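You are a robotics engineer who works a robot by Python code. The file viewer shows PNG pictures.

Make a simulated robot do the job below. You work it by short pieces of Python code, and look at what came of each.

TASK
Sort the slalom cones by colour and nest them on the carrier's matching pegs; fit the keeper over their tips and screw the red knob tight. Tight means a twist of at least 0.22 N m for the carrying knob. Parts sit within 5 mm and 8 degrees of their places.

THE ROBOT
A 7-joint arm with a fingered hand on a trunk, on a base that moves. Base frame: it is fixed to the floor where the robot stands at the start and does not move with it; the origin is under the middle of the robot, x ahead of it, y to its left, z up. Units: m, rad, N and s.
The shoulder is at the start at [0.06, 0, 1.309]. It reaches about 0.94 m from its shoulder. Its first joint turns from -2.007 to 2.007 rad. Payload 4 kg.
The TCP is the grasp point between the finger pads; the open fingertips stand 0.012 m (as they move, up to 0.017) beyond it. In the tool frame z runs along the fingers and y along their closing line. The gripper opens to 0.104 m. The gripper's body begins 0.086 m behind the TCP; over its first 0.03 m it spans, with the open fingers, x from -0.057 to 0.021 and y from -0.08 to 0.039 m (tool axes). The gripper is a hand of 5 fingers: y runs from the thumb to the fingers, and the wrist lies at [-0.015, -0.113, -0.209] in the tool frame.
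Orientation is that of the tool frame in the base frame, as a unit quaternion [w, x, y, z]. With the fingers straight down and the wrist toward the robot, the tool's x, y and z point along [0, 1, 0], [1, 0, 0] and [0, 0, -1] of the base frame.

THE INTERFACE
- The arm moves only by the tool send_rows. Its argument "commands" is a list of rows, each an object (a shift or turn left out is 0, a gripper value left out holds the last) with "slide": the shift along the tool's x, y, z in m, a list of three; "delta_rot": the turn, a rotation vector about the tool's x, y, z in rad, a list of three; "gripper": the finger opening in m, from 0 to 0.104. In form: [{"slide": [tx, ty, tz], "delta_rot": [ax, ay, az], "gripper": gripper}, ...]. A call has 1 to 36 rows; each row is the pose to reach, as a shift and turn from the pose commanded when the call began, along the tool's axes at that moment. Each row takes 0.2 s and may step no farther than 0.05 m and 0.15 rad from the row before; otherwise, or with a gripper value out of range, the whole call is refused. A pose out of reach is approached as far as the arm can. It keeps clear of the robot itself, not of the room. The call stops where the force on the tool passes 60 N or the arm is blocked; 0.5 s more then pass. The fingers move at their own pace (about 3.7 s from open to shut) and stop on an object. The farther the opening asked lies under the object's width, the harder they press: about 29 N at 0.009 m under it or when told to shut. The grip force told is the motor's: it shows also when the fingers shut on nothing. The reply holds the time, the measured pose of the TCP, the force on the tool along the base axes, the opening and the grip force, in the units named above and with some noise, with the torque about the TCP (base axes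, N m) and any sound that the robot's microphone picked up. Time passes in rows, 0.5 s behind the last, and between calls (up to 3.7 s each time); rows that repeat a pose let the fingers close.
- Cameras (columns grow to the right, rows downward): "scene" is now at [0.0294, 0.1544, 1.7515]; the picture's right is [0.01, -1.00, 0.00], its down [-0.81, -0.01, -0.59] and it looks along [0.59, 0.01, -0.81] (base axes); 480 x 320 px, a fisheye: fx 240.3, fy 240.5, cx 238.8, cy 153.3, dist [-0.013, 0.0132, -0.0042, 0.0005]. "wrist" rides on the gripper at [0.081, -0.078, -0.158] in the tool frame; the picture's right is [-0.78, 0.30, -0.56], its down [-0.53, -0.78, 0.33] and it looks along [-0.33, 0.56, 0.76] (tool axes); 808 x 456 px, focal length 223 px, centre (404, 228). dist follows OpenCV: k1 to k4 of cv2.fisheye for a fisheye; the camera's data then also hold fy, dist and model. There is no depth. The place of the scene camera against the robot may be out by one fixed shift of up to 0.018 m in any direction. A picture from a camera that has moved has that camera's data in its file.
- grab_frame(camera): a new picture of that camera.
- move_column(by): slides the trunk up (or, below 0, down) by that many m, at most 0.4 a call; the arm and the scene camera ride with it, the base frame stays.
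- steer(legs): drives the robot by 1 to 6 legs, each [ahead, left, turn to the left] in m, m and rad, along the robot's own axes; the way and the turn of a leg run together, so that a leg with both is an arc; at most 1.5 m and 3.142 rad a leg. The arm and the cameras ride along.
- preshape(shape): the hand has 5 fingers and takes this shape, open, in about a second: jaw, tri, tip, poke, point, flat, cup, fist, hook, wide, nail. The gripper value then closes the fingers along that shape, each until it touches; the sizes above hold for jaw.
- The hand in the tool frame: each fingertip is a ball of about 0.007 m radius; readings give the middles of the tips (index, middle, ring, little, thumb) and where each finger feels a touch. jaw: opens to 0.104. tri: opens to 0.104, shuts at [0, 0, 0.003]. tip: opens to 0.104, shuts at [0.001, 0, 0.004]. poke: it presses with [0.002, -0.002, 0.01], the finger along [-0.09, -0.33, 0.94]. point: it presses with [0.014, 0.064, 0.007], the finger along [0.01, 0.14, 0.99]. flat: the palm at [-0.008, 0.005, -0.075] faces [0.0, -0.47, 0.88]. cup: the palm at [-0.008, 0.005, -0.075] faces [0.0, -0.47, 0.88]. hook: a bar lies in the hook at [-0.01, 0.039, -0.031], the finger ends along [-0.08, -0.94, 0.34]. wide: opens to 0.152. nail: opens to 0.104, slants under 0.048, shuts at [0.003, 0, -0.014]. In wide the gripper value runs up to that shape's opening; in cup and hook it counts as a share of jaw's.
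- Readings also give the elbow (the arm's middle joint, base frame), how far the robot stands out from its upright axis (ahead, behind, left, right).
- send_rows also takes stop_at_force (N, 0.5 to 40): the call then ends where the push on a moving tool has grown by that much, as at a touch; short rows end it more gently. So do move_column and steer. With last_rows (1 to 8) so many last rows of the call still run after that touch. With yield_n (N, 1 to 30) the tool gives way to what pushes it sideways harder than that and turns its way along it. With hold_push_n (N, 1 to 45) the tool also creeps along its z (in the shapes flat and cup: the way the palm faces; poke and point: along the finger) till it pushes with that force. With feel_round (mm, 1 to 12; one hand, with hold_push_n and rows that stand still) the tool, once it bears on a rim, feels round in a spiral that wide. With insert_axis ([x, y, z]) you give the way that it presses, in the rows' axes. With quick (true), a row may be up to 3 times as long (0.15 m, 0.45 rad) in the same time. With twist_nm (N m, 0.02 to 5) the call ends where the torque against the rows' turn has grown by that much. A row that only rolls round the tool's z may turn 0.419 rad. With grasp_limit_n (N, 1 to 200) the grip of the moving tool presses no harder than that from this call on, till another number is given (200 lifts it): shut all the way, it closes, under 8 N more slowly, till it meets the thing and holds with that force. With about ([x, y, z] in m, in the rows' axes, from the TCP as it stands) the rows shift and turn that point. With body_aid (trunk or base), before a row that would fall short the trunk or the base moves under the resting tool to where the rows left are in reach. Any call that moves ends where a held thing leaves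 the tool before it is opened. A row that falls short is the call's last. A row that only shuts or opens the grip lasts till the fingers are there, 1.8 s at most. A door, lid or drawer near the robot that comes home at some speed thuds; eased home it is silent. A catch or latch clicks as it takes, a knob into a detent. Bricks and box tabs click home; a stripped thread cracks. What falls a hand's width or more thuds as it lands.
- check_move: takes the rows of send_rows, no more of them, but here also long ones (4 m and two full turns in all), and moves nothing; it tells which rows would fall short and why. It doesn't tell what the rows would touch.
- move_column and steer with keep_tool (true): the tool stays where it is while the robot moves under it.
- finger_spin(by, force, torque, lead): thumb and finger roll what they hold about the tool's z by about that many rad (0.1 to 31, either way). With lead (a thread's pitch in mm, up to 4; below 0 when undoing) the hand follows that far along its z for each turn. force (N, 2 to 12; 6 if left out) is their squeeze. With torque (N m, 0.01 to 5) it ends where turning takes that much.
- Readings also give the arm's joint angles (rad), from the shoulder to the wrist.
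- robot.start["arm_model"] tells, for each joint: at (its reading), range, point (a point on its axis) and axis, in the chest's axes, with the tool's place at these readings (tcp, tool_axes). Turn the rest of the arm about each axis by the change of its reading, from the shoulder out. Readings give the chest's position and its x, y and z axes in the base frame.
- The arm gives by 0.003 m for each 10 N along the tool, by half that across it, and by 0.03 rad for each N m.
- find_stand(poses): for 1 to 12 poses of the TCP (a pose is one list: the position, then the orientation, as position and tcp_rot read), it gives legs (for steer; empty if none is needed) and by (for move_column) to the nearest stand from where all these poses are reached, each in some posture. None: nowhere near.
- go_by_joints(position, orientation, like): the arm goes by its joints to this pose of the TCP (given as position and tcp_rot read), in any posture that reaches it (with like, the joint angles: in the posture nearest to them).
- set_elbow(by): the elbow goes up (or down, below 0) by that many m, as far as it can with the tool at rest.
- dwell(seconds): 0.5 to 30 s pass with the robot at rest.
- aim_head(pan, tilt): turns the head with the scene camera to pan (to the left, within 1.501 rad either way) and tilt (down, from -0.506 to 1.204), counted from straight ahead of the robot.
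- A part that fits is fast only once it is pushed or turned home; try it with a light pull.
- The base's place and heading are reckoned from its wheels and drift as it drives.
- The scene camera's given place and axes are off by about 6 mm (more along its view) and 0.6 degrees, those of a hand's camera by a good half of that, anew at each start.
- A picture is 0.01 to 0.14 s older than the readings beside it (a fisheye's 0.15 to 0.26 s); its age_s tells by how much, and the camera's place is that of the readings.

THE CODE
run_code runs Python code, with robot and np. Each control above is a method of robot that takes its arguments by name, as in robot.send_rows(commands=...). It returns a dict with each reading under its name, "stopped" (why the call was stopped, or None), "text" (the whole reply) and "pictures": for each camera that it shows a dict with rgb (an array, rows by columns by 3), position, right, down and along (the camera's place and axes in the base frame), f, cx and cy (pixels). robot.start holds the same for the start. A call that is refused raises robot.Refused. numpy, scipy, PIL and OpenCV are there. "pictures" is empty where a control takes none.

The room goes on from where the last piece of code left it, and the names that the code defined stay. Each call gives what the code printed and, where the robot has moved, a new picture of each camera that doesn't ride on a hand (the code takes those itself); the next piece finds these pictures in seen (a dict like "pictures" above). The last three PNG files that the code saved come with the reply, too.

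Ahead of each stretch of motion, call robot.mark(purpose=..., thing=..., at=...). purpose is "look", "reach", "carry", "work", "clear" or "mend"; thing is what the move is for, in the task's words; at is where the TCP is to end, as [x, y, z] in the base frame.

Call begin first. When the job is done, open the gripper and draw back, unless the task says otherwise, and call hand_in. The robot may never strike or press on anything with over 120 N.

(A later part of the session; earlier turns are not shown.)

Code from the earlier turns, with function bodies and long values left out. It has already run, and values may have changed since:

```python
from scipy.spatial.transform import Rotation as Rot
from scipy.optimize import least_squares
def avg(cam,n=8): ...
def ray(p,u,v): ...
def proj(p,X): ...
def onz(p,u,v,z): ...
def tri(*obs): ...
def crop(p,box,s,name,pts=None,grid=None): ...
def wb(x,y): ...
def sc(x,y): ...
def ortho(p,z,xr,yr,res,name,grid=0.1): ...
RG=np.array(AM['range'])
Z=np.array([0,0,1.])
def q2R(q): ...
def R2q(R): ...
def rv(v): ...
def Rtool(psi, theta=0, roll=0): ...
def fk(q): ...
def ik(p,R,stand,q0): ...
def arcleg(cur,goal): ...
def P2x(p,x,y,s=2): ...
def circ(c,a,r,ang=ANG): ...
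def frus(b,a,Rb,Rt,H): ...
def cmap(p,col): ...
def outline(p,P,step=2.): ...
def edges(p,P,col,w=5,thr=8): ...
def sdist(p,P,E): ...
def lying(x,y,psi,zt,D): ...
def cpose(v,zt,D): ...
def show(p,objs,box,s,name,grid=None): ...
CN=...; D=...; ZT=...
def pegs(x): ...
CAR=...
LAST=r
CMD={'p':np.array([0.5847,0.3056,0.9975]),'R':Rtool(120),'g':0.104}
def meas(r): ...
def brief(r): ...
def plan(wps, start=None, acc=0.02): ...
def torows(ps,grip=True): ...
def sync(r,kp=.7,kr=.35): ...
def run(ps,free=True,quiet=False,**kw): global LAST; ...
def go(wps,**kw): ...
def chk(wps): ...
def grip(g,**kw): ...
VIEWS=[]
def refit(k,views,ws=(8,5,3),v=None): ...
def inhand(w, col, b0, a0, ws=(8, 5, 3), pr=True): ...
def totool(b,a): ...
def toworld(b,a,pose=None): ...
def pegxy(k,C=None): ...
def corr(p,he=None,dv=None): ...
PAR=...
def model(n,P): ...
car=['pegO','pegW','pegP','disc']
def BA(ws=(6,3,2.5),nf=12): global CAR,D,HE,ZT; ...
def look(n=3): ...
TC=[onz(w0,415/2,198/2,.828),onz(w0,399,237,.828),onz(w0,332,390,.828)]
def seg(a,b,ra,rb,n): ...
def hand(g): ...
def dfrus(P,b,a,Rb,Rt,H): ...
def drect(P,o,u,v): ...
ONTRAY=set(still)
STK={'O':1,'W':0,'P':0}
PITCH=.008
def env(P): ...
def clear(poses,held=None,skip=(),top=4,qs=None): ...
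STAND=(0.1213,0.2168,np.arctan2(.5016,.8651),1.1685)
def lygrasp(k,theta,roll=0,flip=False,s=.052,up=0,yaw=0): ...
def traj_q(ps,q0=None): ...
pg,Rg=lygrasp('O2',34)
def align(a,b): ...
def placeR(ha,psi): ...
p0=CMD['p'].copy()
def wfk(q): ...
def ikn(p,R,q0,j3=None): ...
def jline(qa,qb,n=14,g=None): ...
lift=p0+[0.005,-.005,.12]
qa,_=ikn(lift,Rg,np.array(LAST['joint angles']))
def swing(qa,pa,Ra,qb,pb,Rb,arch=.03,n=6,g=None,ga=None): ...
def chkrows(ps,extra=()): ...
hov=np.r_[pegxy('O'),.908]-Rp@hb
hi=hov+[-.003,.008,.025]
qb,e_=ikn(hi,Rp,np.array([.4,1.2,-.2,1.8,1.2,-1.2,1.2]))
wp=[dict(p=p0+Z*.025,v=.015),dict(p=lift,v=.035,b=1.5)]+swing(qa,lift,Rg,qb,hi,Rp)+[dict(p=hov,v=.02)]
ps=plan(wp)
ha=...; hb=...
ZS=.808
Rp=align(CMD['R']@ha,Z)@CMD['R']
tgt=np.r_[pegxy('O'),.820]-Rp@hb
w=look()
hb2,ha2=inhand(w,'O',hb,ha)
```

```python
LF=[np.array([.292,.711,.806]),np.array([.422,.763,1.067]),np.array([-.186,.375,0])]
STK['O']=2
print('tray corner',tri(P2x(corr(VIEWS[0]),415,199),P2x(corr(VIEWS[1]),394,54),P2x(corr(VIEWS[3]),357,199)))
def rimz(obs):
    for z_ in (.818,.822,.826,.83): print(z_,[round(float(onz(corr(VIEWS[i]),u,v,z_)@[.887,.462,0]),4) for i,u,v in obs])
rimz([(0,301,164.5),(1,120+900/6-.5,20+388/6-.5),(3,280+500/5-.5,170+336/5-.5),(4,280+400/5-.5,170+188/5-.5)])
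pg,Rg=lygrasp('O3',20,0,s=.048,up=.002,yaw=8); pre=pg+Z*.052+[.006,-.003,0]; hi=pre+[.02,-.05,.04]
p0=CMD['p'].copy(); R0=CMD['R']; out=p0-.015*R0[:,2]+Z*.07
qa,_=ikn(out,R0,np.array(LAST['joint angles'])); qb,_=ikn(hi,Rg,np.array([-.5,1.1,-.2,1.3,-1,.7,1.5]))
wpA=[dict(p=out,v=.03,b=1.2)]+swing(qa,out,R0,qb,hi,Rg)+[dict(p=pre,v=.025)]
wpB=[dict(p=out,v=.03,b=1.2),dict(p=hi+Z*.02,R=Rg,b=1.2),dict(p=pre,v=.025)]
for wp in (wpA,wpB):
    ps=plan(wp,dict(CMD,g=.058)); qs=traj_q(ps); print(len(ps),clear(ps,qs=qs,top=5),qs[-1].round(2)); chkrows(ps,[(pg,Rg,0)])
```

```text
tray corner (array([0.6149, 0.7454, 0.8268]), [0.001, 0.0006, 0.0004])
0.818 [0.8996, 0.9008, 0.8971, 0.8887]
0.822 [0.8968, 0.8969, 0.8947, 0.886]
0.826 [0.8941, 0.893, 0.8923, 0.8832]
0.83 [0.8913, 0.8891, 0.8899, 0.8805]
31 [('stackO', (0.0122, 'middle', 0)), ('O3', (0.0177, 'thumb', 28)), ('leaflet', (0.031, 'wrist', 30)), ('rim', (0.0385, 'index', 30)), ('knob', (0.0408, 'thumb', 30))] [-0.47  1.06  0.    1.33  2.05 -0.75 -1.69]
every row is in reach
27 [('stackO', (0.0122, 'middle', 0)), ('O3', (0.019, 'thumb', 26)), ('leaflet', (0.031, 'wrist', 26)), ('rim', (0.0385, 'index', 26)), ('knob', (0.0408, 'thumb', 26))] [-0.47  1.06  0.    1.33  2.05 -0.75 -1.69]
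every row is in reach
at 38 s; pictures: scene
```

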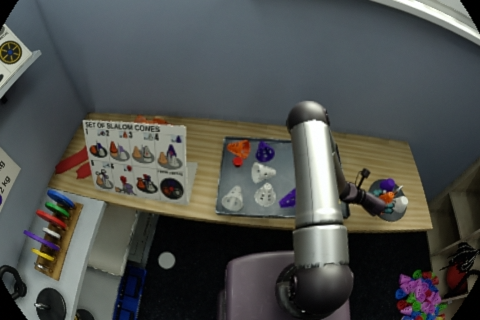

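```python
ps=plan(wpB,dict(CMD,g=.058))
for j3 in (-.5,-.9):
    qs=[ikn(p,R,np.array([-.6,1.1,j3,1.3,-.6,.7,1.3]))[0] for p,R,_ in ps[-8:]]; c=clear(ps[-8:],qs=qs,top=9); print(j3,[x for x in c if x[0]=='leaflet'])
if dict(c)['leaflet'][0]>.005:
    robot.mark(purpose='clear',thing='second orange cone',at=list(p0))
    grip(.056,quiet=True)
    robot.mark(purpose='reach',thing='last orange cone',at=list(pg))
    r=go(wpB)
    w=look(); v=refit('O3',[w])
    objs=[frus(*cpose(CN[k],ZT,D),*D) for k in ONTRAY]
    show(w,objs,(0,0,808,456),2,'a.png'); S=avg('scene',6); crop(S,(130,40,430,240),5,'b.png')
```

```text
-0.5 [('leaflet', (0.031, 'wrist', 7))]
-0.9 [('leaflet', (0.031, 'wrist', 7))]
rows 27 err [-0.0012 -0.0006  0.0011] 0.0045
{'stopped': None, 'time_s': 46.3, 'position': [0.592, 0.6751, 0.8815], 'tcp_rot': [0.136, 0.599, 0.782, -0.106], 'force': [-0.5, -0.1, -0.5], 'wrist_torque': [0.04, -0.01, 0.04], 'width': 0.0556, 'finger_force': 0.0, 'fingertips': [[0.0099, 0.0351, 0.0035], [-0.0075, 0.0348, 0.0038], [-0.0252, -0.0067, -0.0556], [-0.0373, -0.0089, -0.0617], [-0.0001, -0.036, 0.0028]], 'joint angles': [-0.473, 1.049, -0.009, 1.351, 2.054, -0.738, -1.684], "joints allow a turn about the tool's z of": [1.396, -0.873]}
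view 13
O3 [0.592  0.6319] [96.7] was [0.5932 0.6324] [97.2] res 0.25 79
at 46 s; pictures: scene, a.png, b.png
```

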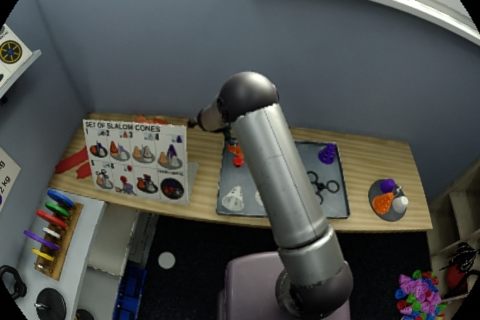

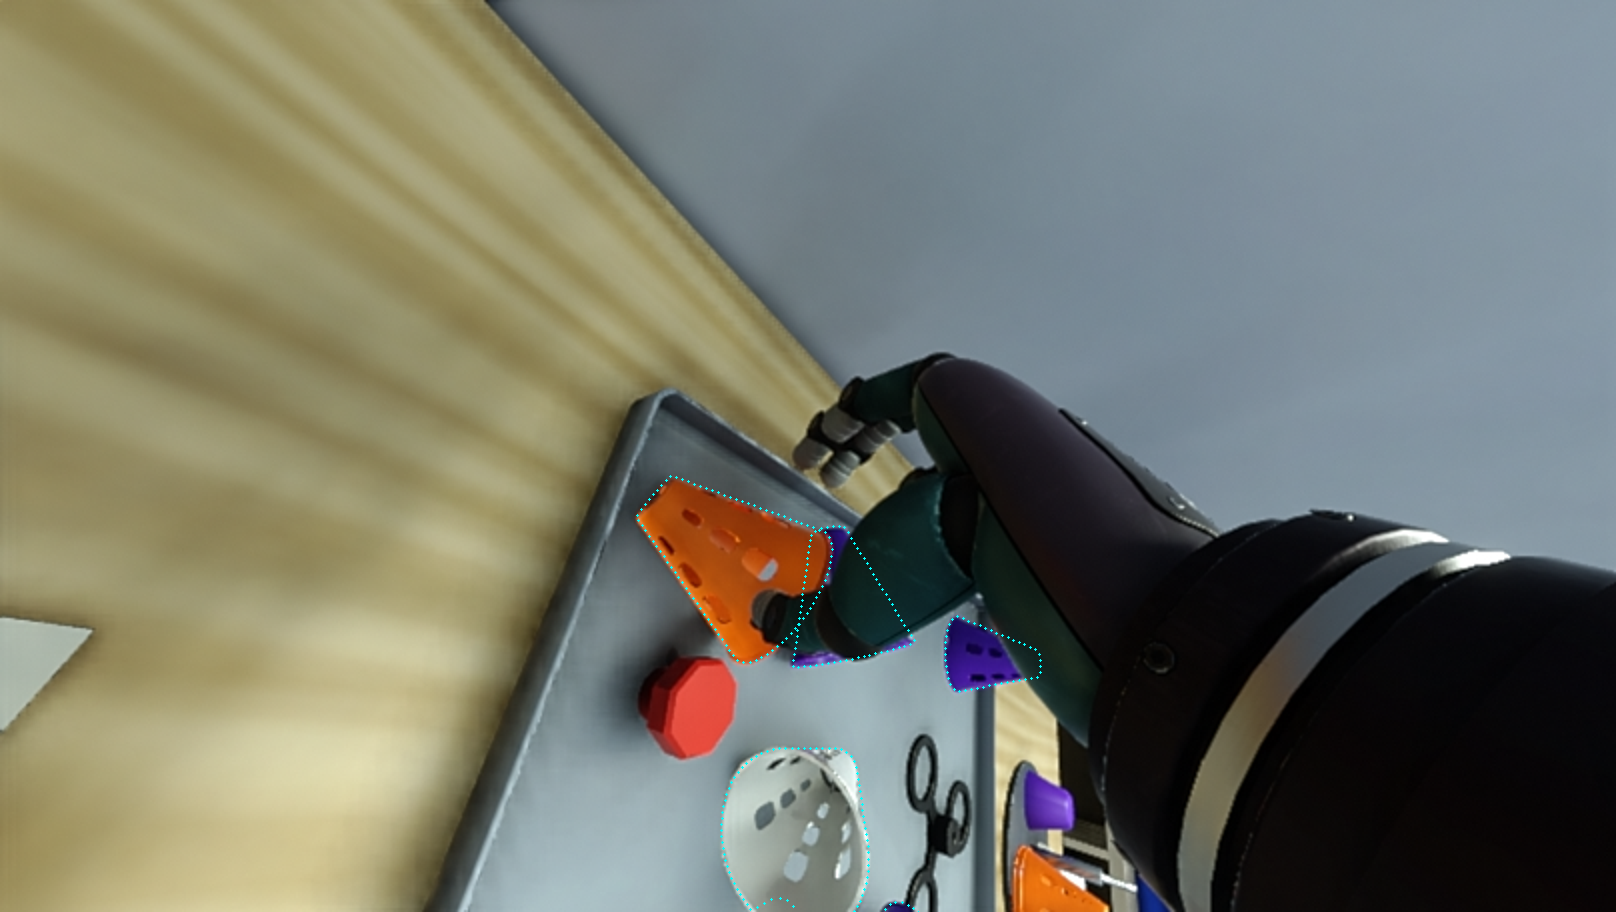

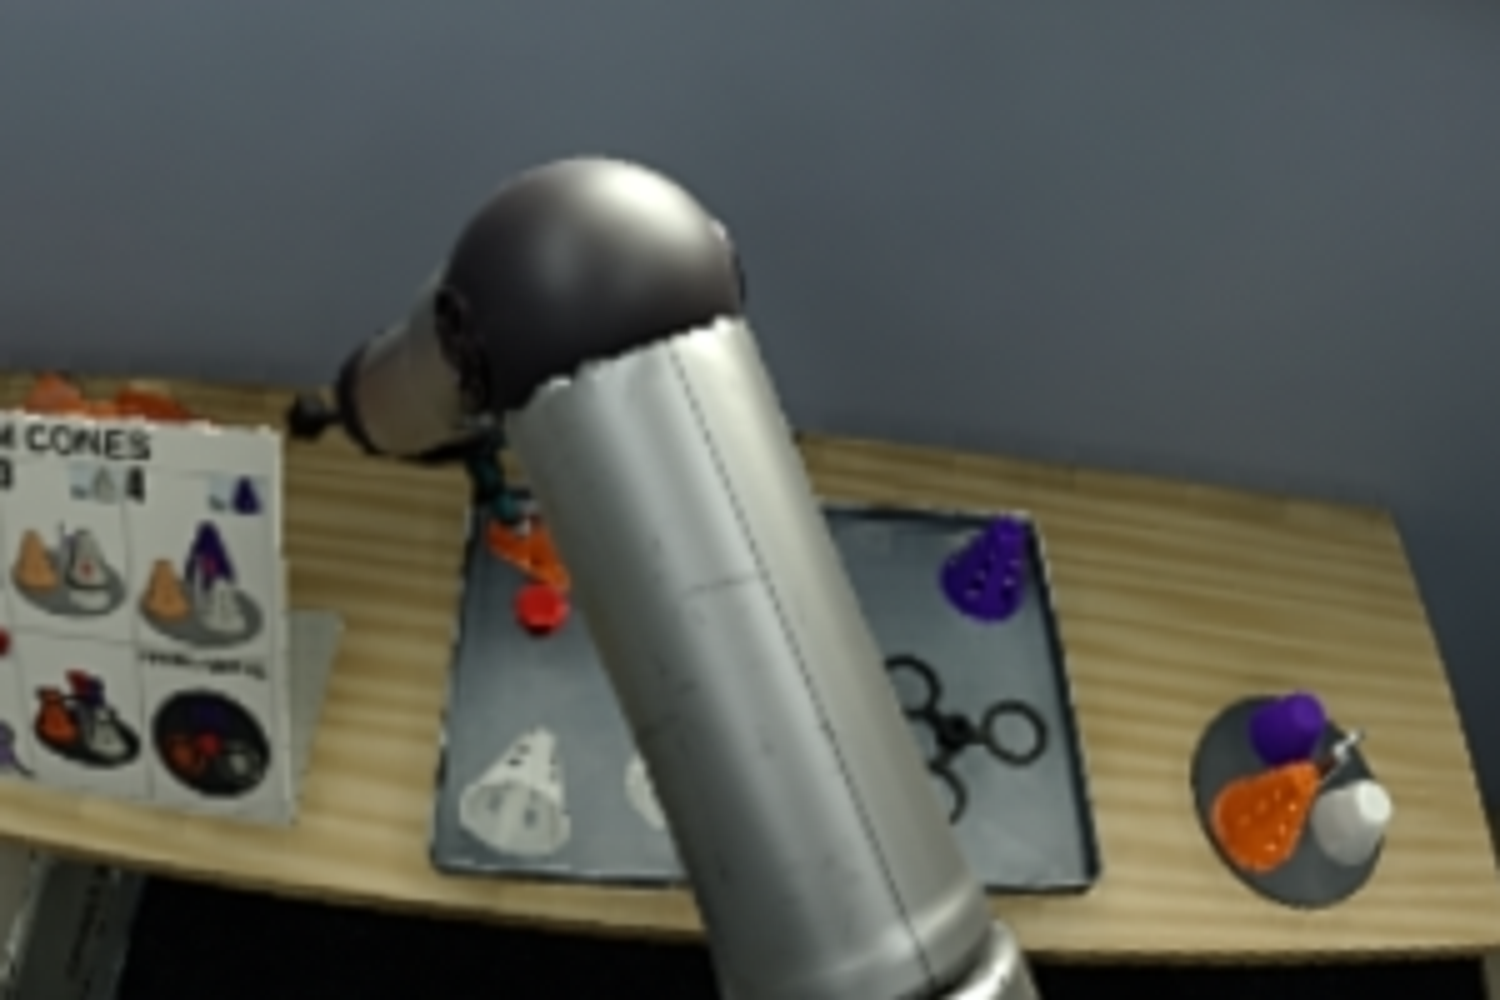

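```python
print([round(float(onz(w,u/2-.5,v_/2-.5,.826)@[.887,.462,0]),4) for u,v_ in ((700,408),(780,465),(850,516))], TC[0]@[.887,.462,0])
CN['O3']=list((np.array(CN['O3'])+np.array(v))/2)
pg,Rg=lygrasp('O3',20,0,s=.048,up=.002,yaw=8)
r=go([dict(p=pg+Z*.03,R=Rg,g=.056,v=.018),dict(p=pg,v=.012)])
if np.linalg.norm(r['force'])<3:
    r=grip(.032)
    w=look(); hb,ha=inhand(w,'O',*totool(*cpose(CN['O3'],ZT,D)))
    show(w,[frus(*toworld(hb,ha),*D)],(280,150,540,380),5,'a.png')
```

```text
[0.8916, 0.8893, 0.8858] 0.8884330570478257
rows 6 err [ 0.0015 -0.0017  0.0012] 0.0042
{'stopped': None, 'time_s': 47.9, 'position': [0.5883, 0.6768, 0.8296], 'tcp_rot': [0.136, 0.599, 0.782, -0.106], 'force': [0.4, -0.1, 0.5], 'wrist_torque': [0.01, -0.01, -0.02], 'width': 0.0556, 'finger_force': 0.1, 'fingertips': [[0.0099, 0.0351, 0.0035], [-0.0075, 0.0348, 0.0038], [-0.0252, -0.0067, -0.0556], [-0.0373, -0.0089, -0.0617], [-0.0001, -0.036, 0.0028]], 'joint angles': [-0.51, 1.166, -0.051, 1.306, 2.033, -0.693, -1.604], "joints allow a turn about the tool's z of": [1.396, -1.047]}
rows 1 err [-0.0003  0.0007  0.0002] 0.0027
{'stopped': None, 'time_s': 49.5, 'position': [0.5875, 0.678, 0.8294], 'tcp_rot': [0.136, 0.599, 0.782, -0.106], 'force': [0.0, -0.3, 0.8], 'mean force': [0.1, -0.05, 0.04], 'wrist_torque': [-0.01, 0.02, 0.0], 'width': 0.0399, 'finger_force': 7.9, 'fingertips': [[0.0082, 0.0247, 0.0044], [-0.0084, 0.0276, 0.0042], [-0.0251, -0.0063, -0.0601], [-0.0357, -0.0086, -0.0668], [0.0, -0.028, 0.0027]], 'touch': [[0.0068, 0.0206, 0.0027], [-0.0102, 0.0234, 0.0023], None, None, [-0.0016, -0.0235, 0.0035]], 'joint angles': [-0.51, 1.168, -0.052, 1.304, 2.032, -0.691, -1.602], "joints allow a turn about the tool's z of": [1.396, -1.047]}
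view 14
in hand: base [-0.0486 -0.0047  0.0077] axis [ 0.993  0.111 -0.049] world axis [-0.141  0.946 -0.291] world base [0.5956 0.6301 0.8386] res 0.22 56
at 49 s; pictures: scene, a.png
```

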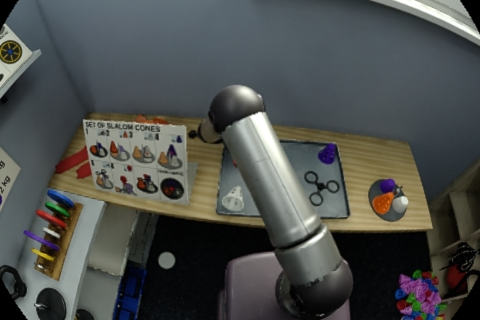

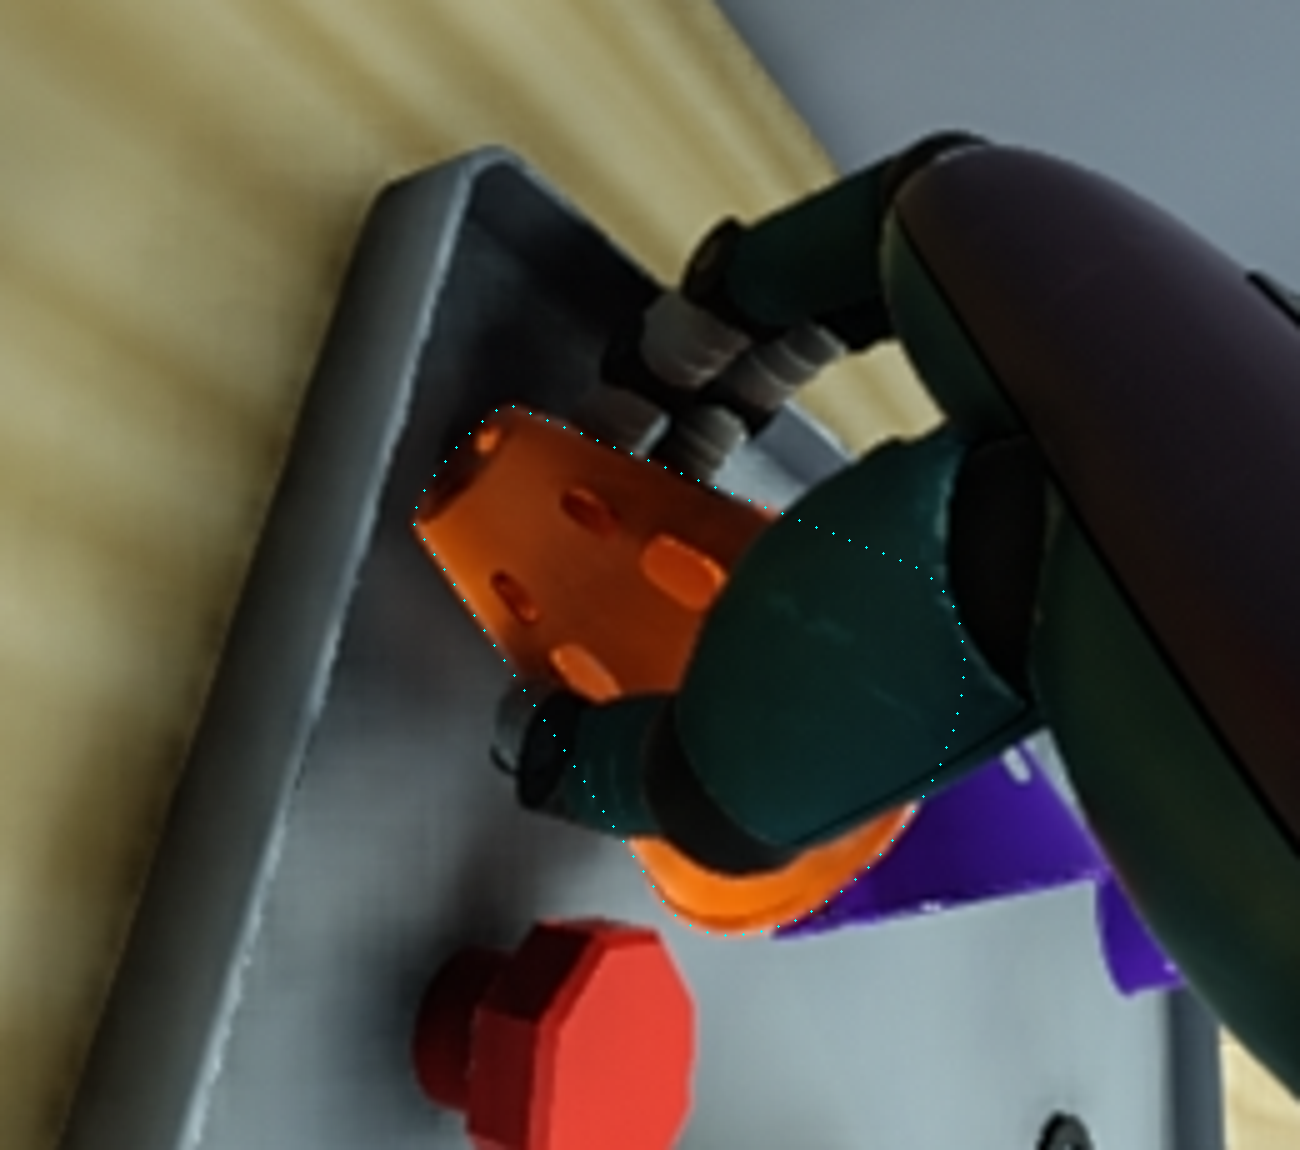

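```python
ONTRAY.discard('O3')
for psi in (-35,-25,-15,-5):
    Rp=placeR(ha,psi); t_=np.r_[pegxy('O'),.829]-Rp@hb; q,e_=ikn(t_,Rp,np.array([.4,1.2,-.4,1.8,1.2,-1.2,1.2])); print(psi,q.round(2),clear([(t_,Rp,.058)],qs=[q],top=5))
Rp=placeR(ha,-15); hov=np.r_[pegxy('O'),.914]-Rp@hb; hi=hov+[-.003,.008,.025]; p0=CMD['p'].copy(); Rg=CMD['R']
lift=p0+[.02,-.03,.12]
qa,_=ikn(lift,Rg,np.array(LAST['joint angles'])); qb,e_=ikn(hi,Rp,np.array([.4,1.2,-.3,1.8,1.2,-1.2,1.2]))
wp=[dict(p=p0+Z*.035,v=.017),dict(p=lift,v=.035,b=1.2)]+swing(qa,lift,Rg,qb,hi,Rp)+[dict(p=hov,v=.02)]
ps=plan(wp); qs=traj_q(ps); c=clear(ps[3:],held=(hb,ha),qs=qs[3:],top=6); print(len(ps),c)
if c[0][1][0]>.01 and chkrows(ps,[(hov-Z*.088,Rp,0)]):
    robot.mark(purpose='carry',thing='last orange cone to the orange peg',at=list(hov-Z*.085))
    r=run(ps)
    w=look(); hb,ha=inhand(w,'O',hb,ha)
    show(w,[frus(*toworld(hb,ha),*D),frus(np.r_[pegxy('O'),ZS],Z,*D),frus(np.r_[pegxy('O'),ZS+PITCH],Z,*D)]+[model(n,PAR)[0] for n in car[1:]],(300,150,600,440),4,'a.png')
```

```text
-35 [ 0.15  1.53 -0.4   1.63  1.62 -1.2   1.44] [('rim', (-0.0066, 'wrist', 0)), ('stackO', (0.0077, 'ring', 0)), ('bench', (0.0111, 'wrist', 0)), ('disc', (0.017, 'little', 0)), ('keeper', (0.028, 'wrist', 0))]
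-25 [ 0.18  1.54 -0.4   1.73  1.36 -1.23  1.64] [('rim', (-0.0153, 'wrist', 0)), ('stackO', (0.0077, 'ring', 0)), ('bench', (0.0111, 'wrist', 0)), ('disc', (0.0164, 'little', 0)), ('post', (0.047, 'index', 0))]
-15 [ 0.25  1.55 -0.4   1.8   1.1  -1.32  1.8 ] [('rim', (-0.0053, 'wrist', 0)), ('stackO', (0.0077, 'ring', 0)), ('bench', (0.0115, 'wrist', 0)), ('disc', (0.0157, 'little', 0)), ('post', (0.0414, 'index', 0))]
-5 [ 0.35  1.56 -0.4   1.85  0.83 -1.46  1.91] [('stackO', (0.0077, 'ring', 0)), ('rim', (0.0151, 'wrist', 0)), ('disc', (0.0152, 'little', 0)), ('bench', (0.0192, 'palm', 0)), ('post', (0.0356, 'index', 0))]
27 [('post', (0.0133, 'held', 23)), ('P2', (0.027, 'held', 0)), ('stackO', (0.0305, 'held', 23)), ('leaflet', (0.0352, 'camera', 1)), ('W2', (0.0617, 'held', 0)), ('rim', (0.0634, 'held', 0))]
every row is in reach
rows 27 err [ 0.0008  0.0014 -0.0011] 0.0022
{'stopped': None, 'time_s': 56.3, 'position': [0.6494, 0.0335, 0.9621], 'tcp_rot': [0.129, 0.723, -0.057, 0.677], 'force': [0.3, -0.3, -0.2], 'wrist_torque': [0.02, -0.01, -0.01], 'width': 0.0399, 'finger_force': 7.8, 'fingertips': [[0.0082, 0.0247, 0.0044], [-0.0084, 0.0278, 0.0037], [-0.0259, -0.0044, -0.0653], [-0.0373, -0.0057, -0.0708], [-0.0003, -0.029, 0.0032]], 'touch': [[0.0068, 0.0207, 0.003], [-0.0099, 0.023, 0.0042], None, None, [-0.002, -0.0226, 0.0047]], 'joint angles': [-0.01, 1.452, -0.67, 2.0, 1.127, -1.047, 1.93], "joints allow a turn about the tool's z of": [2.094, -1.047]}
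view 15
in hand: base [-0.049  -0.0055  0.0059] axis [ 0.994  0.094 -0.056] world axis [-0.001  0.016  1.   ] world base [0.6527 0.0327 0.9125] res 0.22 50
at 56 s; pictures: scene, a.png
```

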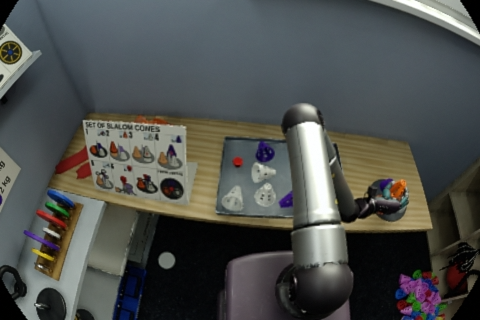

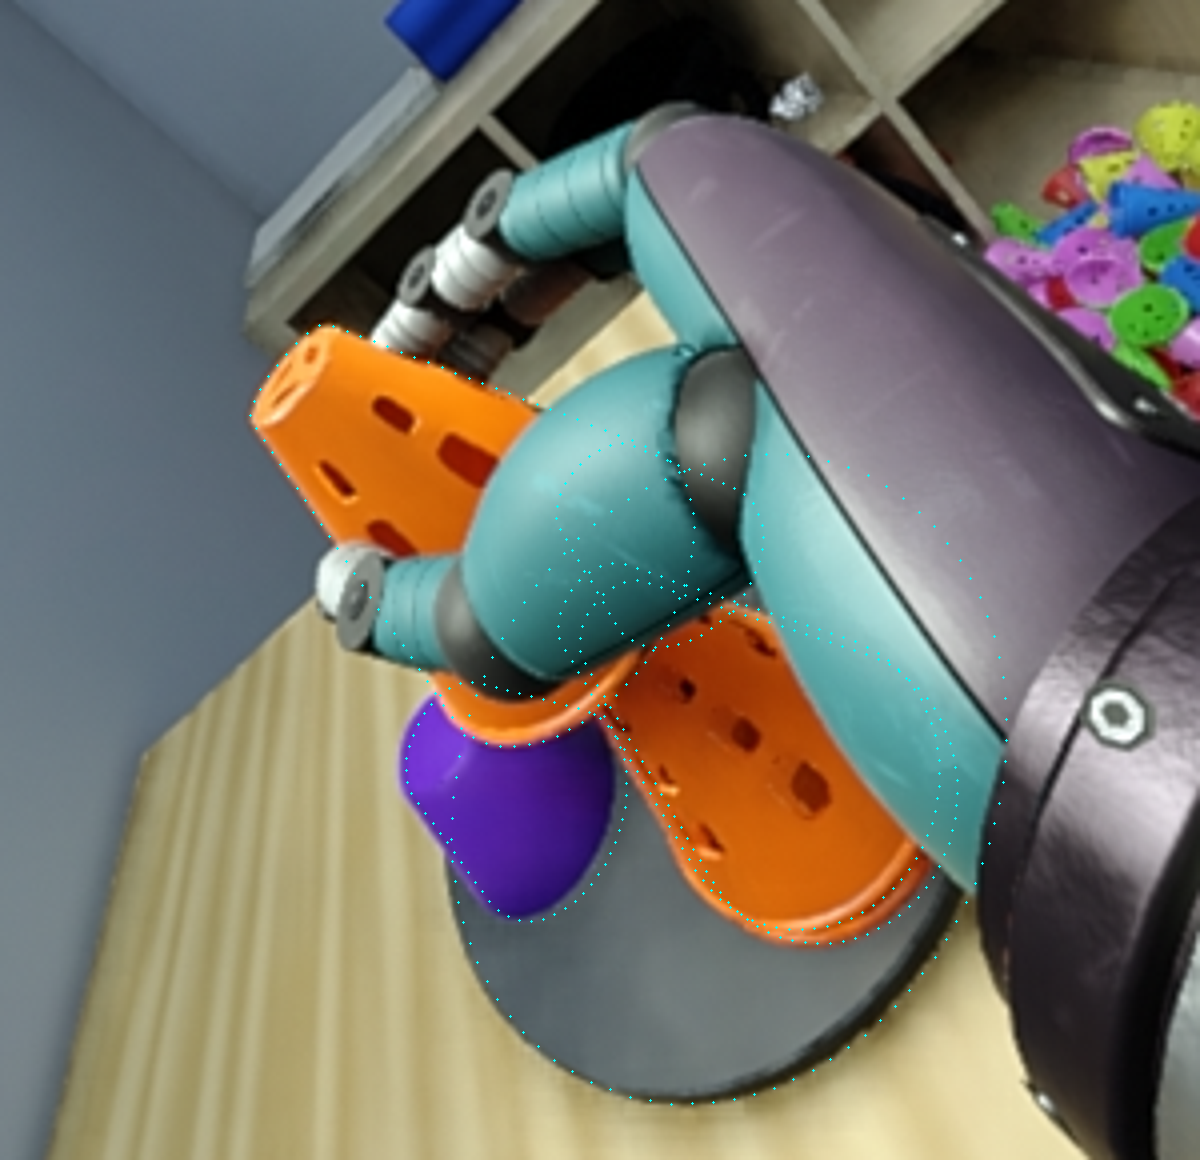

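```python
Rp=placeR(ha,-2); tgt=np.r_[pegxy('O'),.827]-Rp@hb
wp=[dict(p=tgt+Z*.035,R=Rp,v=.02),dict(p=tgt+Z*.015,v=.018),dict(p=tgt,v=.008)]
ps=plan(wp); qs=traj_q(ps); c=clear(ps,qs=qs,skip=('stackO',)); print(c)
if c[0][1][0]>.008 and chkrows(ps):
    r=run(ps); STK['O']=3
    w=look()
    show(w,[frus(*toworld(hb,ha),*D)]+[model(n,PAR)[0] for n in car[1:]],(250,130,550,400),4,'a.png')
```

```text
[('disc', (0.0136, 'little', 7)), ('bench', (0.0196, 'palm', 7)), ('rim', (0.0226, 'wrist', 7)), ('post', (0.0323, 'index', 7))]
every row is in reach
rows 8 err [ 0.0003  0.0002 -0.0006] 0.0015
{'stopped': None, 'time_s': 58.2, 'position': [0.6506, 0.0295, 0.876], 'tcp_rot': [0.046, 0.726, 0.019, 0.686], 'force': [0.4, 0.4, -0.2], 'wrist_torque': [0.01, -0.03, 0.02], 'width': 0.0397, 'finger_force': 8.0, 'fingertips': [[0.0082, 0.0247, 0.0044], [-0.0088, 0.0278, 0.0044], [-0.0259, -0.0044, -0.0653], [-0.0373, -0.0057, -0.0708], [0.001, -0.029, 0.0026]], 'touch': [[0.0067, 0.0204, 0.003], [-0.0087, 0.0228, 0.003], None, None, [-0.0009, -0.0238, 0.0047]], 'joint angles': [0.093, 1.733, -0.646, 1.855, 0.953, -1.232, 2.175], "joints allow a turn about the tool's z of": [1.92, -0.524]}
view 16
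at 58 s; pictures: scene, a.png
```

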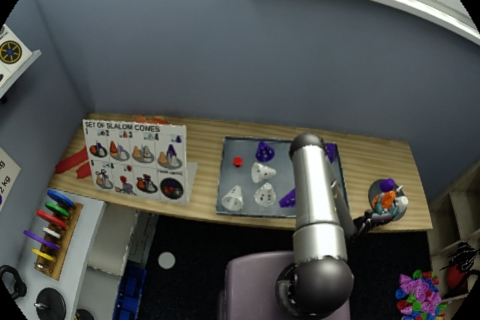

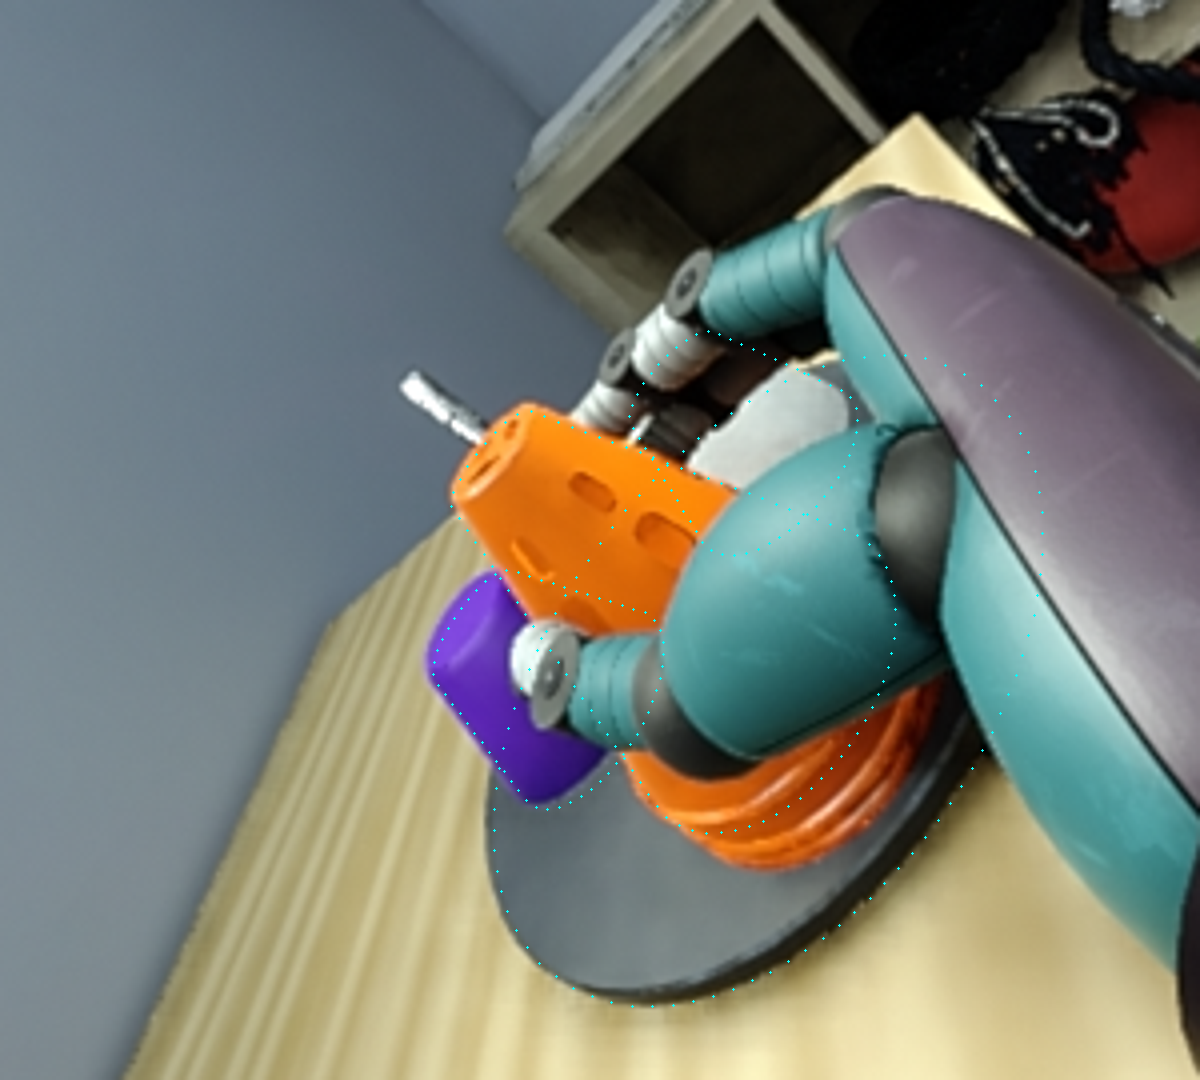

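```python
PITCH=.0065
x,y=CN['W1']; Rg=Rtool(95); pg=np.array([x,y,ZT+.061]); pre=pg+Z*.05
p0=CMD['p'].copy(); R0=CMD['R']; out=p0-.015*R0[:,2]+Z*.07
wp=[dict(p=out,g=.06,v=.03,b=1.2),dict(p=pre+Z*.05,R=Rg,b=1.2),dict(p=pre,v=.025)]
ps=plan(wp,dict(CMD,g=.058)); qs=traj_q(ps); c=clear(ps,qs=qs,top=5); print(len(ps),c,qs[-1].round(2)); print(clear([(pg,Rg,.06)]))
if c[0][1][0]>.005 and chkrows(ps,[(pg,Rg,0)]):
    robot.mark(purpose='clear',thing='last orange cone',at=list(p0))
    grip(.056,quiet=True)
    robot.mark(purpose='reach',thing='standing white cone',at=list(pg))
    r=go(wp)
    w=look(); v=refit('W1',[w])
    objs=[frus(*cpose(CN[k],ZT,D),*D) for k in ONTRAY]
    show(w,objs,(0,0,808,456),2,'a.png')
```

```text
22 [('stackO', (0.0106, 'thumb', 0)), ('disc', (0.027, 'little', 0)), ('W1', (0.0303, 'index', 21)), ('rim', (0.0318, 'wrist', 0)), ('bench', (0.0332, 'palm', 0))] [-0.32  0.57 -0.    2.34  1.04 -0.5  -0.34]
[('W1', (0.0099, 'thumb', 0)), ('W2', (0.0224, 'index', 0)), ('bench', (0.05, 'index', 0)), ('rim', (0.0537, 'thumb', 0))]
would fall short: row 8, 9, 10, 11, 12, 13, 14, 15, 16, 17, 18, 19, 20, 21, 22, 23 (row 8: the arm would meet the robot's body; short by 0.023 m and 0.105 rad; another posture of the arm reaches the last pose; with body_aid the robot looks for a place from which the rows are in reach)
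at 58 s; pictures: scene
```

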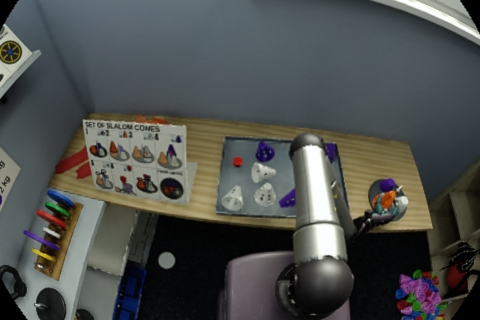

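```python
def swing(qa,pa,Ra,qb,pb,Rb,arch=.03,n=6,g=None,ga=None,arc=0.):
    out=[]
    for t in np.linspace(0,1,n+1)[1:]:
        q=qa+(qb-qa)*t; p=pa+(pb-pa)*t+Z*arch*4*t*(1-t)
        if t<1: p[:2]+=arc*(wfk(q)[0]-p)[:2]
        def f(x): qq=q.copy(); qq[[0,1,3]]=x; return np.r_[wfk(qq)[0]-p,.002*(x-q[[0,1,3]])]
        q[[0,1,3]]=least_squares(f,q[[0,1,3]]).x
        d=dict(p=p,R=wfk(q)[1] if t<1 else Rb,b=1.2)
        if g is not None: d['g']=ga+(g-ga)*t
        out.append(d)
    return out
Rg=Rtool(70); hi=pre+Z*.045
qa,_=ikn(out,R0,np.array(LAST['joint angles'])); ok=False
for seed in ([-.3,.6,-.2,2.2,1.3,-.5,0],[-.3,.6,-.2,2.2,-1.3,.5,2.2]):
  qb,_=ikn(hi,Rg,np.array(seed))
  for arc in (1.,1.5):
    wp=[dict(p=out,g=.06,v=.03,b=1.2)]+swing(qa,out,R0,qb,hi,Rg,arc=arc)+[dict(p=pre,v=.025)]
    ps=plan(wp,dict(CMD,g=.058)); qs=traj_q(ps); c=clear(ps,qs=qs,top=5); print(len(ps),c,qs[-1].round(2))
    ok=c[0][1][0]>.005 and chkrows(ps,[(pg,Rg,0)])
    if ok: break
  if ok: break
print(clear([(pg,Rg,.06)]))
if ok:
    robot.mark(purpose='clear',thing='last orange cone',at=list(p0))
    grip(.056,quiet=True)
    robot.mark(purpose='reach',thing='standing white cone',at=list(pg))
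    r=go(wp)
    w=look(); v=refit('W1',[w])
    objs=[frus(*cpose(CN[k],ZT,D),*D) for k in ONTRAY]
    show(w,objs,(0,0,808,456),2,'a.png')
```

```text
22 [('stackO', (0.0107, 'thumb', 0)), ('disc', (0.0273, 'little', 0)), ('W1', (0.0303, 'middle', 21)), ('rim', (0.032, 'wrist', 0)), ('bench', (0.0335, 'palm', 0))] [-0.43  0.61 -0.    2.22  1.73 -0.63 -0.53]
every row is in reach
[('W1', (0.0099, 'thumb', 0)), ('W2', (0.0362, 'index', 0)), ('P3', (0.0451, 'middle', 0)), ('bench', (0.05, 'index', 0))]
rows 22 err [-0.0015 -0.0001  0.0005] 0.0009
{'stopped': None, 'time_s': 65.3, 'position': [0.4615, 0.4729, 0.9135], 'tcp_rot': [0.0, 0.819, 0.574, 0.0], 'force': [0.6, -0.3, -0.3], 'wrist_torque': [0.02, 0.0, -0.01], 'width': 0.059, 'finger_force': 0.0, 'fingertips': [[0.0089, 0.0373, 0.0037], [-0.0085, 0.0369, 0.004], [-0.0244, -0.0074, -0.0551], [-0.0363, -0.0074, -0.062], [-0.0003, -0.0368, 0.0027]], 'joint angles': [-0.733, 0.637, -0.337, 2.227, 1.881, -0.454, -0.6], "joints allow a turn about the tool's z of": [5.061, -0.175]}
view 17
W1 [0.4618 0.4723] [] was [0.463 0.473] [] res 0.5 88
at 65 s; pictures: scene, a.png
```

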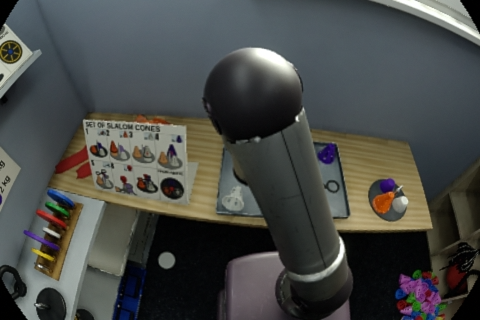

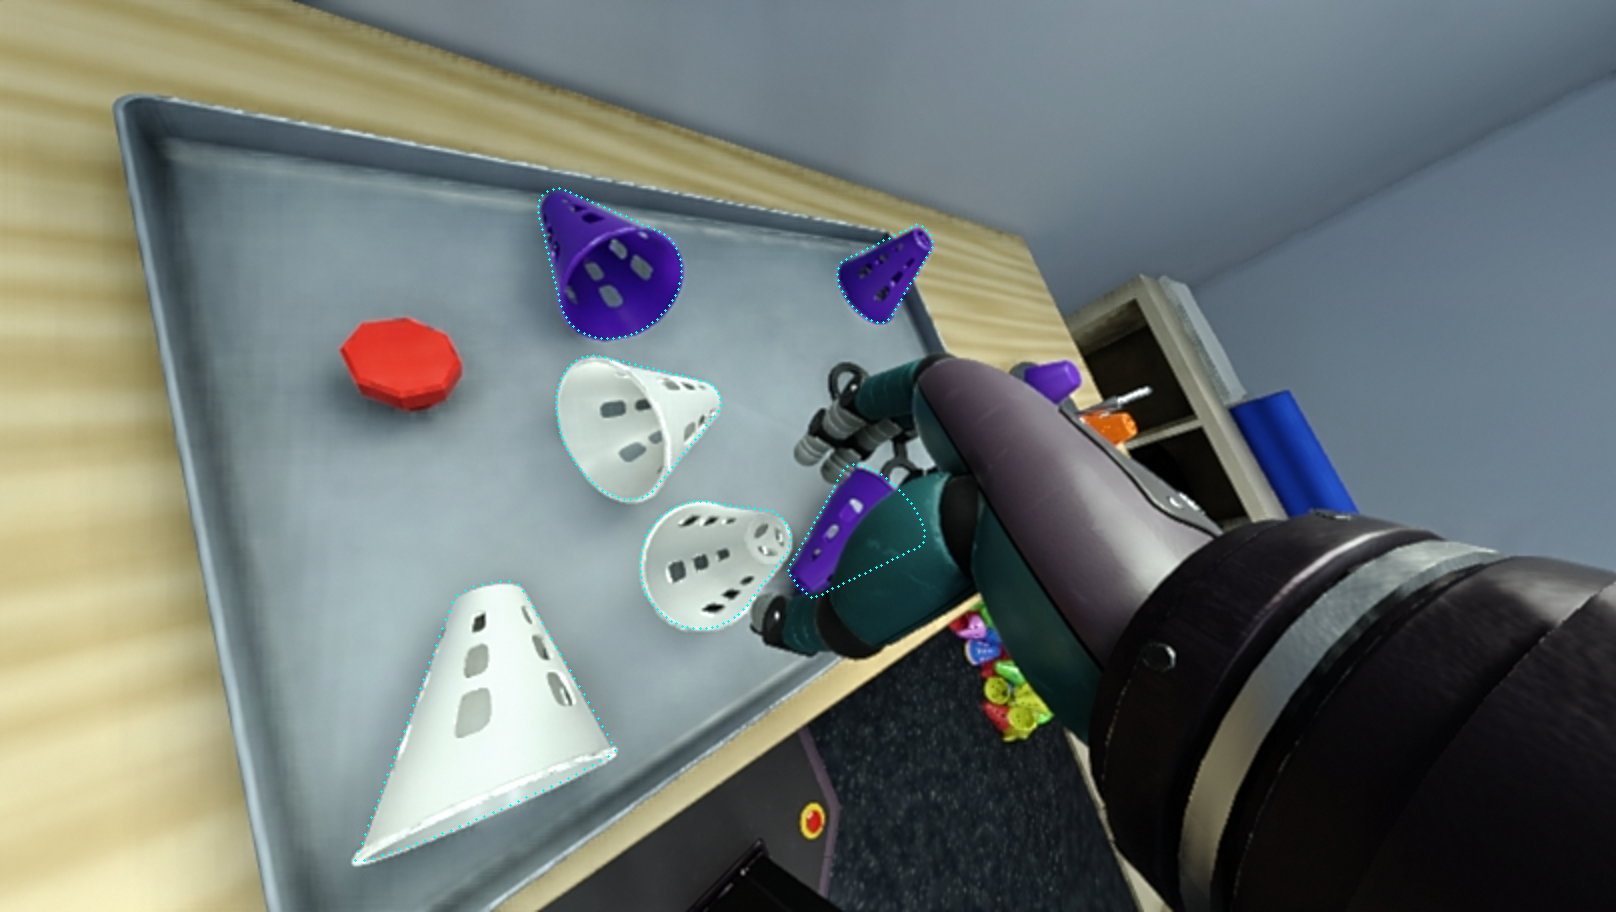

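```python
def held_ok(r): return r['finger_force']>3 and r.get('touch') and r['touch'][4] is not None and (r['touch'][0] is not None or r['touch'][1] is not None)
def carobjs():
    o=[model('disc',PAR)[0]]
    for k,n in STK.items(): o.append(np.vstack([frus(np.r_[pegxy(k),ZS],Z,*D),frus(np.r_[pegxy(k),ZS+PITCH*(n-1)],Z,*D)]) if n else pegs(CAR)[k])
    return o+[frus(np.r_[CAR[:2],.89],Z,.003,.003,.03)]
r=go([dict(p=pg,R=Rg,v=.018)],quiet=True)
r=grip(.027)
w=look(); hb,ha=inhand(w,'W',*totool(*cpose(CN['W1'],ZT,D)))
ONTRAY.discard('W1')
Rp=align(Rtool(70)@ha,Z)@Rtool(70); hov=np.r_[pegxy('W'),.885]-Rp@hb; hi=hov+[-.008,0,.06]; p0=CMD['p'].copy(); lift=p0+[.01,-.005,.115]
qa,_=ikn(lift,Rg,np.array(LAST['joint angles'])); qb,e_=ikn(hi,Rp,np.array([.6,.8,-.3,1.6,1.5,-.2,-.8])); print(qb.round(2))
wp=[dict(p=p0+Z*.03,v=.02),dict(p=lift,v=.04,b=1.2),dict(p=(lift+hi)/2+[.03,.01,.03],b=2),dict(p=hi,R=Rp,b=1.2),dict(p=hov,v=.025)]
ps=plan(wp); qs=traj_q(ps); c=clear(ps[2:],held=(hb,ha),qs=qs[2:],top=6); print(len(ps),c)
if held_ok(r) and c[0][1][0]>.008 and chkrows(ps,[(hov-Z*.075,Rp,0)]):
    robot.mark(purpose='carry',thing='white cone to the white peg',at=list(hov-Z*.072))
    r=run(ps)
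    w=look(); hb,ha=inhand(w,'W',hb,ha)
    show(w,[frus(*toworld(hb,ha),*D)]+carobjs(),(200,120,500,400),4,'a.png')
```

```text
rows 1 err [-0.0002 -0.0002 -0.0002] 0.0016
{'stopped': None, 'time_s': 68.0, 'position': [0.4623, 0.4728, 0.8636], 'tcp_rot': [0.001, 0.819, 0.574, 0.0], 'force': [-0.3, -0.3, 0.1], 'mean force': [0.06, -0.08, 0.11], 'wrist_torque': [0.02, 0.0, 0.01], 'width': 0.0353, 'finger_force': 7.8, 'fingertips': [[0.0088, 0.0238, 0.004], [-0.0078, 0.0249, 0.0041], [-0.0258, -0.0068, -0.0606], [-0.0362, -0.0071, -0.0686], [0.0011, -0.026, 0.0031]], 'touch': [[0.0063, 0.0184, 0.0055], [-0.007, 0.0202, 0.0055], None, None, [-0.0002, -0.0194, 0.0051]], 'joint angles': [-0.799, 0.838, -0.401, 2.189, 1.696, -0.346, -0.312], "joints allow a turn about the tool's z of": [5.061, 0.0]}
view 18
in hand: base [ 0.0004 -0.0002  0.0571] axis [ 0.016 -0.02  -1.   ] world axis [-0.014  0.024  1.   ] world base [0.4624 0.4732 0.8065] res 0.27 78
[ 0.93  0.72 -0.3   1.56  0.96  0.42 -1.02]
22 [('post', (0.0122, 'held', 16)), ('W2', (0.0219, 'held', 0)), ('stackW', (0.0324, 'held', 19)), ('stackO', (0.0401, 'held', 19)), ('P3', (0.0407, 'held', 0)), ('stackP', (0.0486, 'held', 19))]
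every row is in reach
rows 22 err [ 0.0018 -0.0012 -0.0026] 0.0022
{'stopped': None, 'time_s': 73.7, 'position': [0.6964, -0.0616, 0.9395], 'tcp_rot': [-0.013, 0.819, 0.573, 0.002], 'force': [-0.9, 0.0, 0.4], 'wrist_torque': [0.02, 0.01, 0.02], 'width': 0.0353, 'finger_force': 8.1, 'fingertips': [[0.0088, 0.0238, 0.004], [-0.0078, 0.0249, 0.0041], [-0.0245, -0.0049, -0.0663], [-0.0366, -0.0051, -0.0711], [0.0011, -0.026, 0.0031]], 'touch': [[0.0059, 0.0192, 0.005], [-0.0073, 0.02, 0.0048], None, None, [0.0005, -0.0199, 0.0047]], 'joint angles': [1.553, 0.942, 0.627, 1.538, 2.129, -0.278, -2.642], "joints allow a turn about the tool's z of": [2.618, -0.175]}
view 19
in hand: base [0.0004 0.0002 0.0559] axis [ 0.017 -0.02  -1.   ] world axis [-0.001 -0.001  1.   ] world base [ 0.6961 -0.06    0.8836] res 0.49 78
at 74 s; pictures: scene, a.png
```

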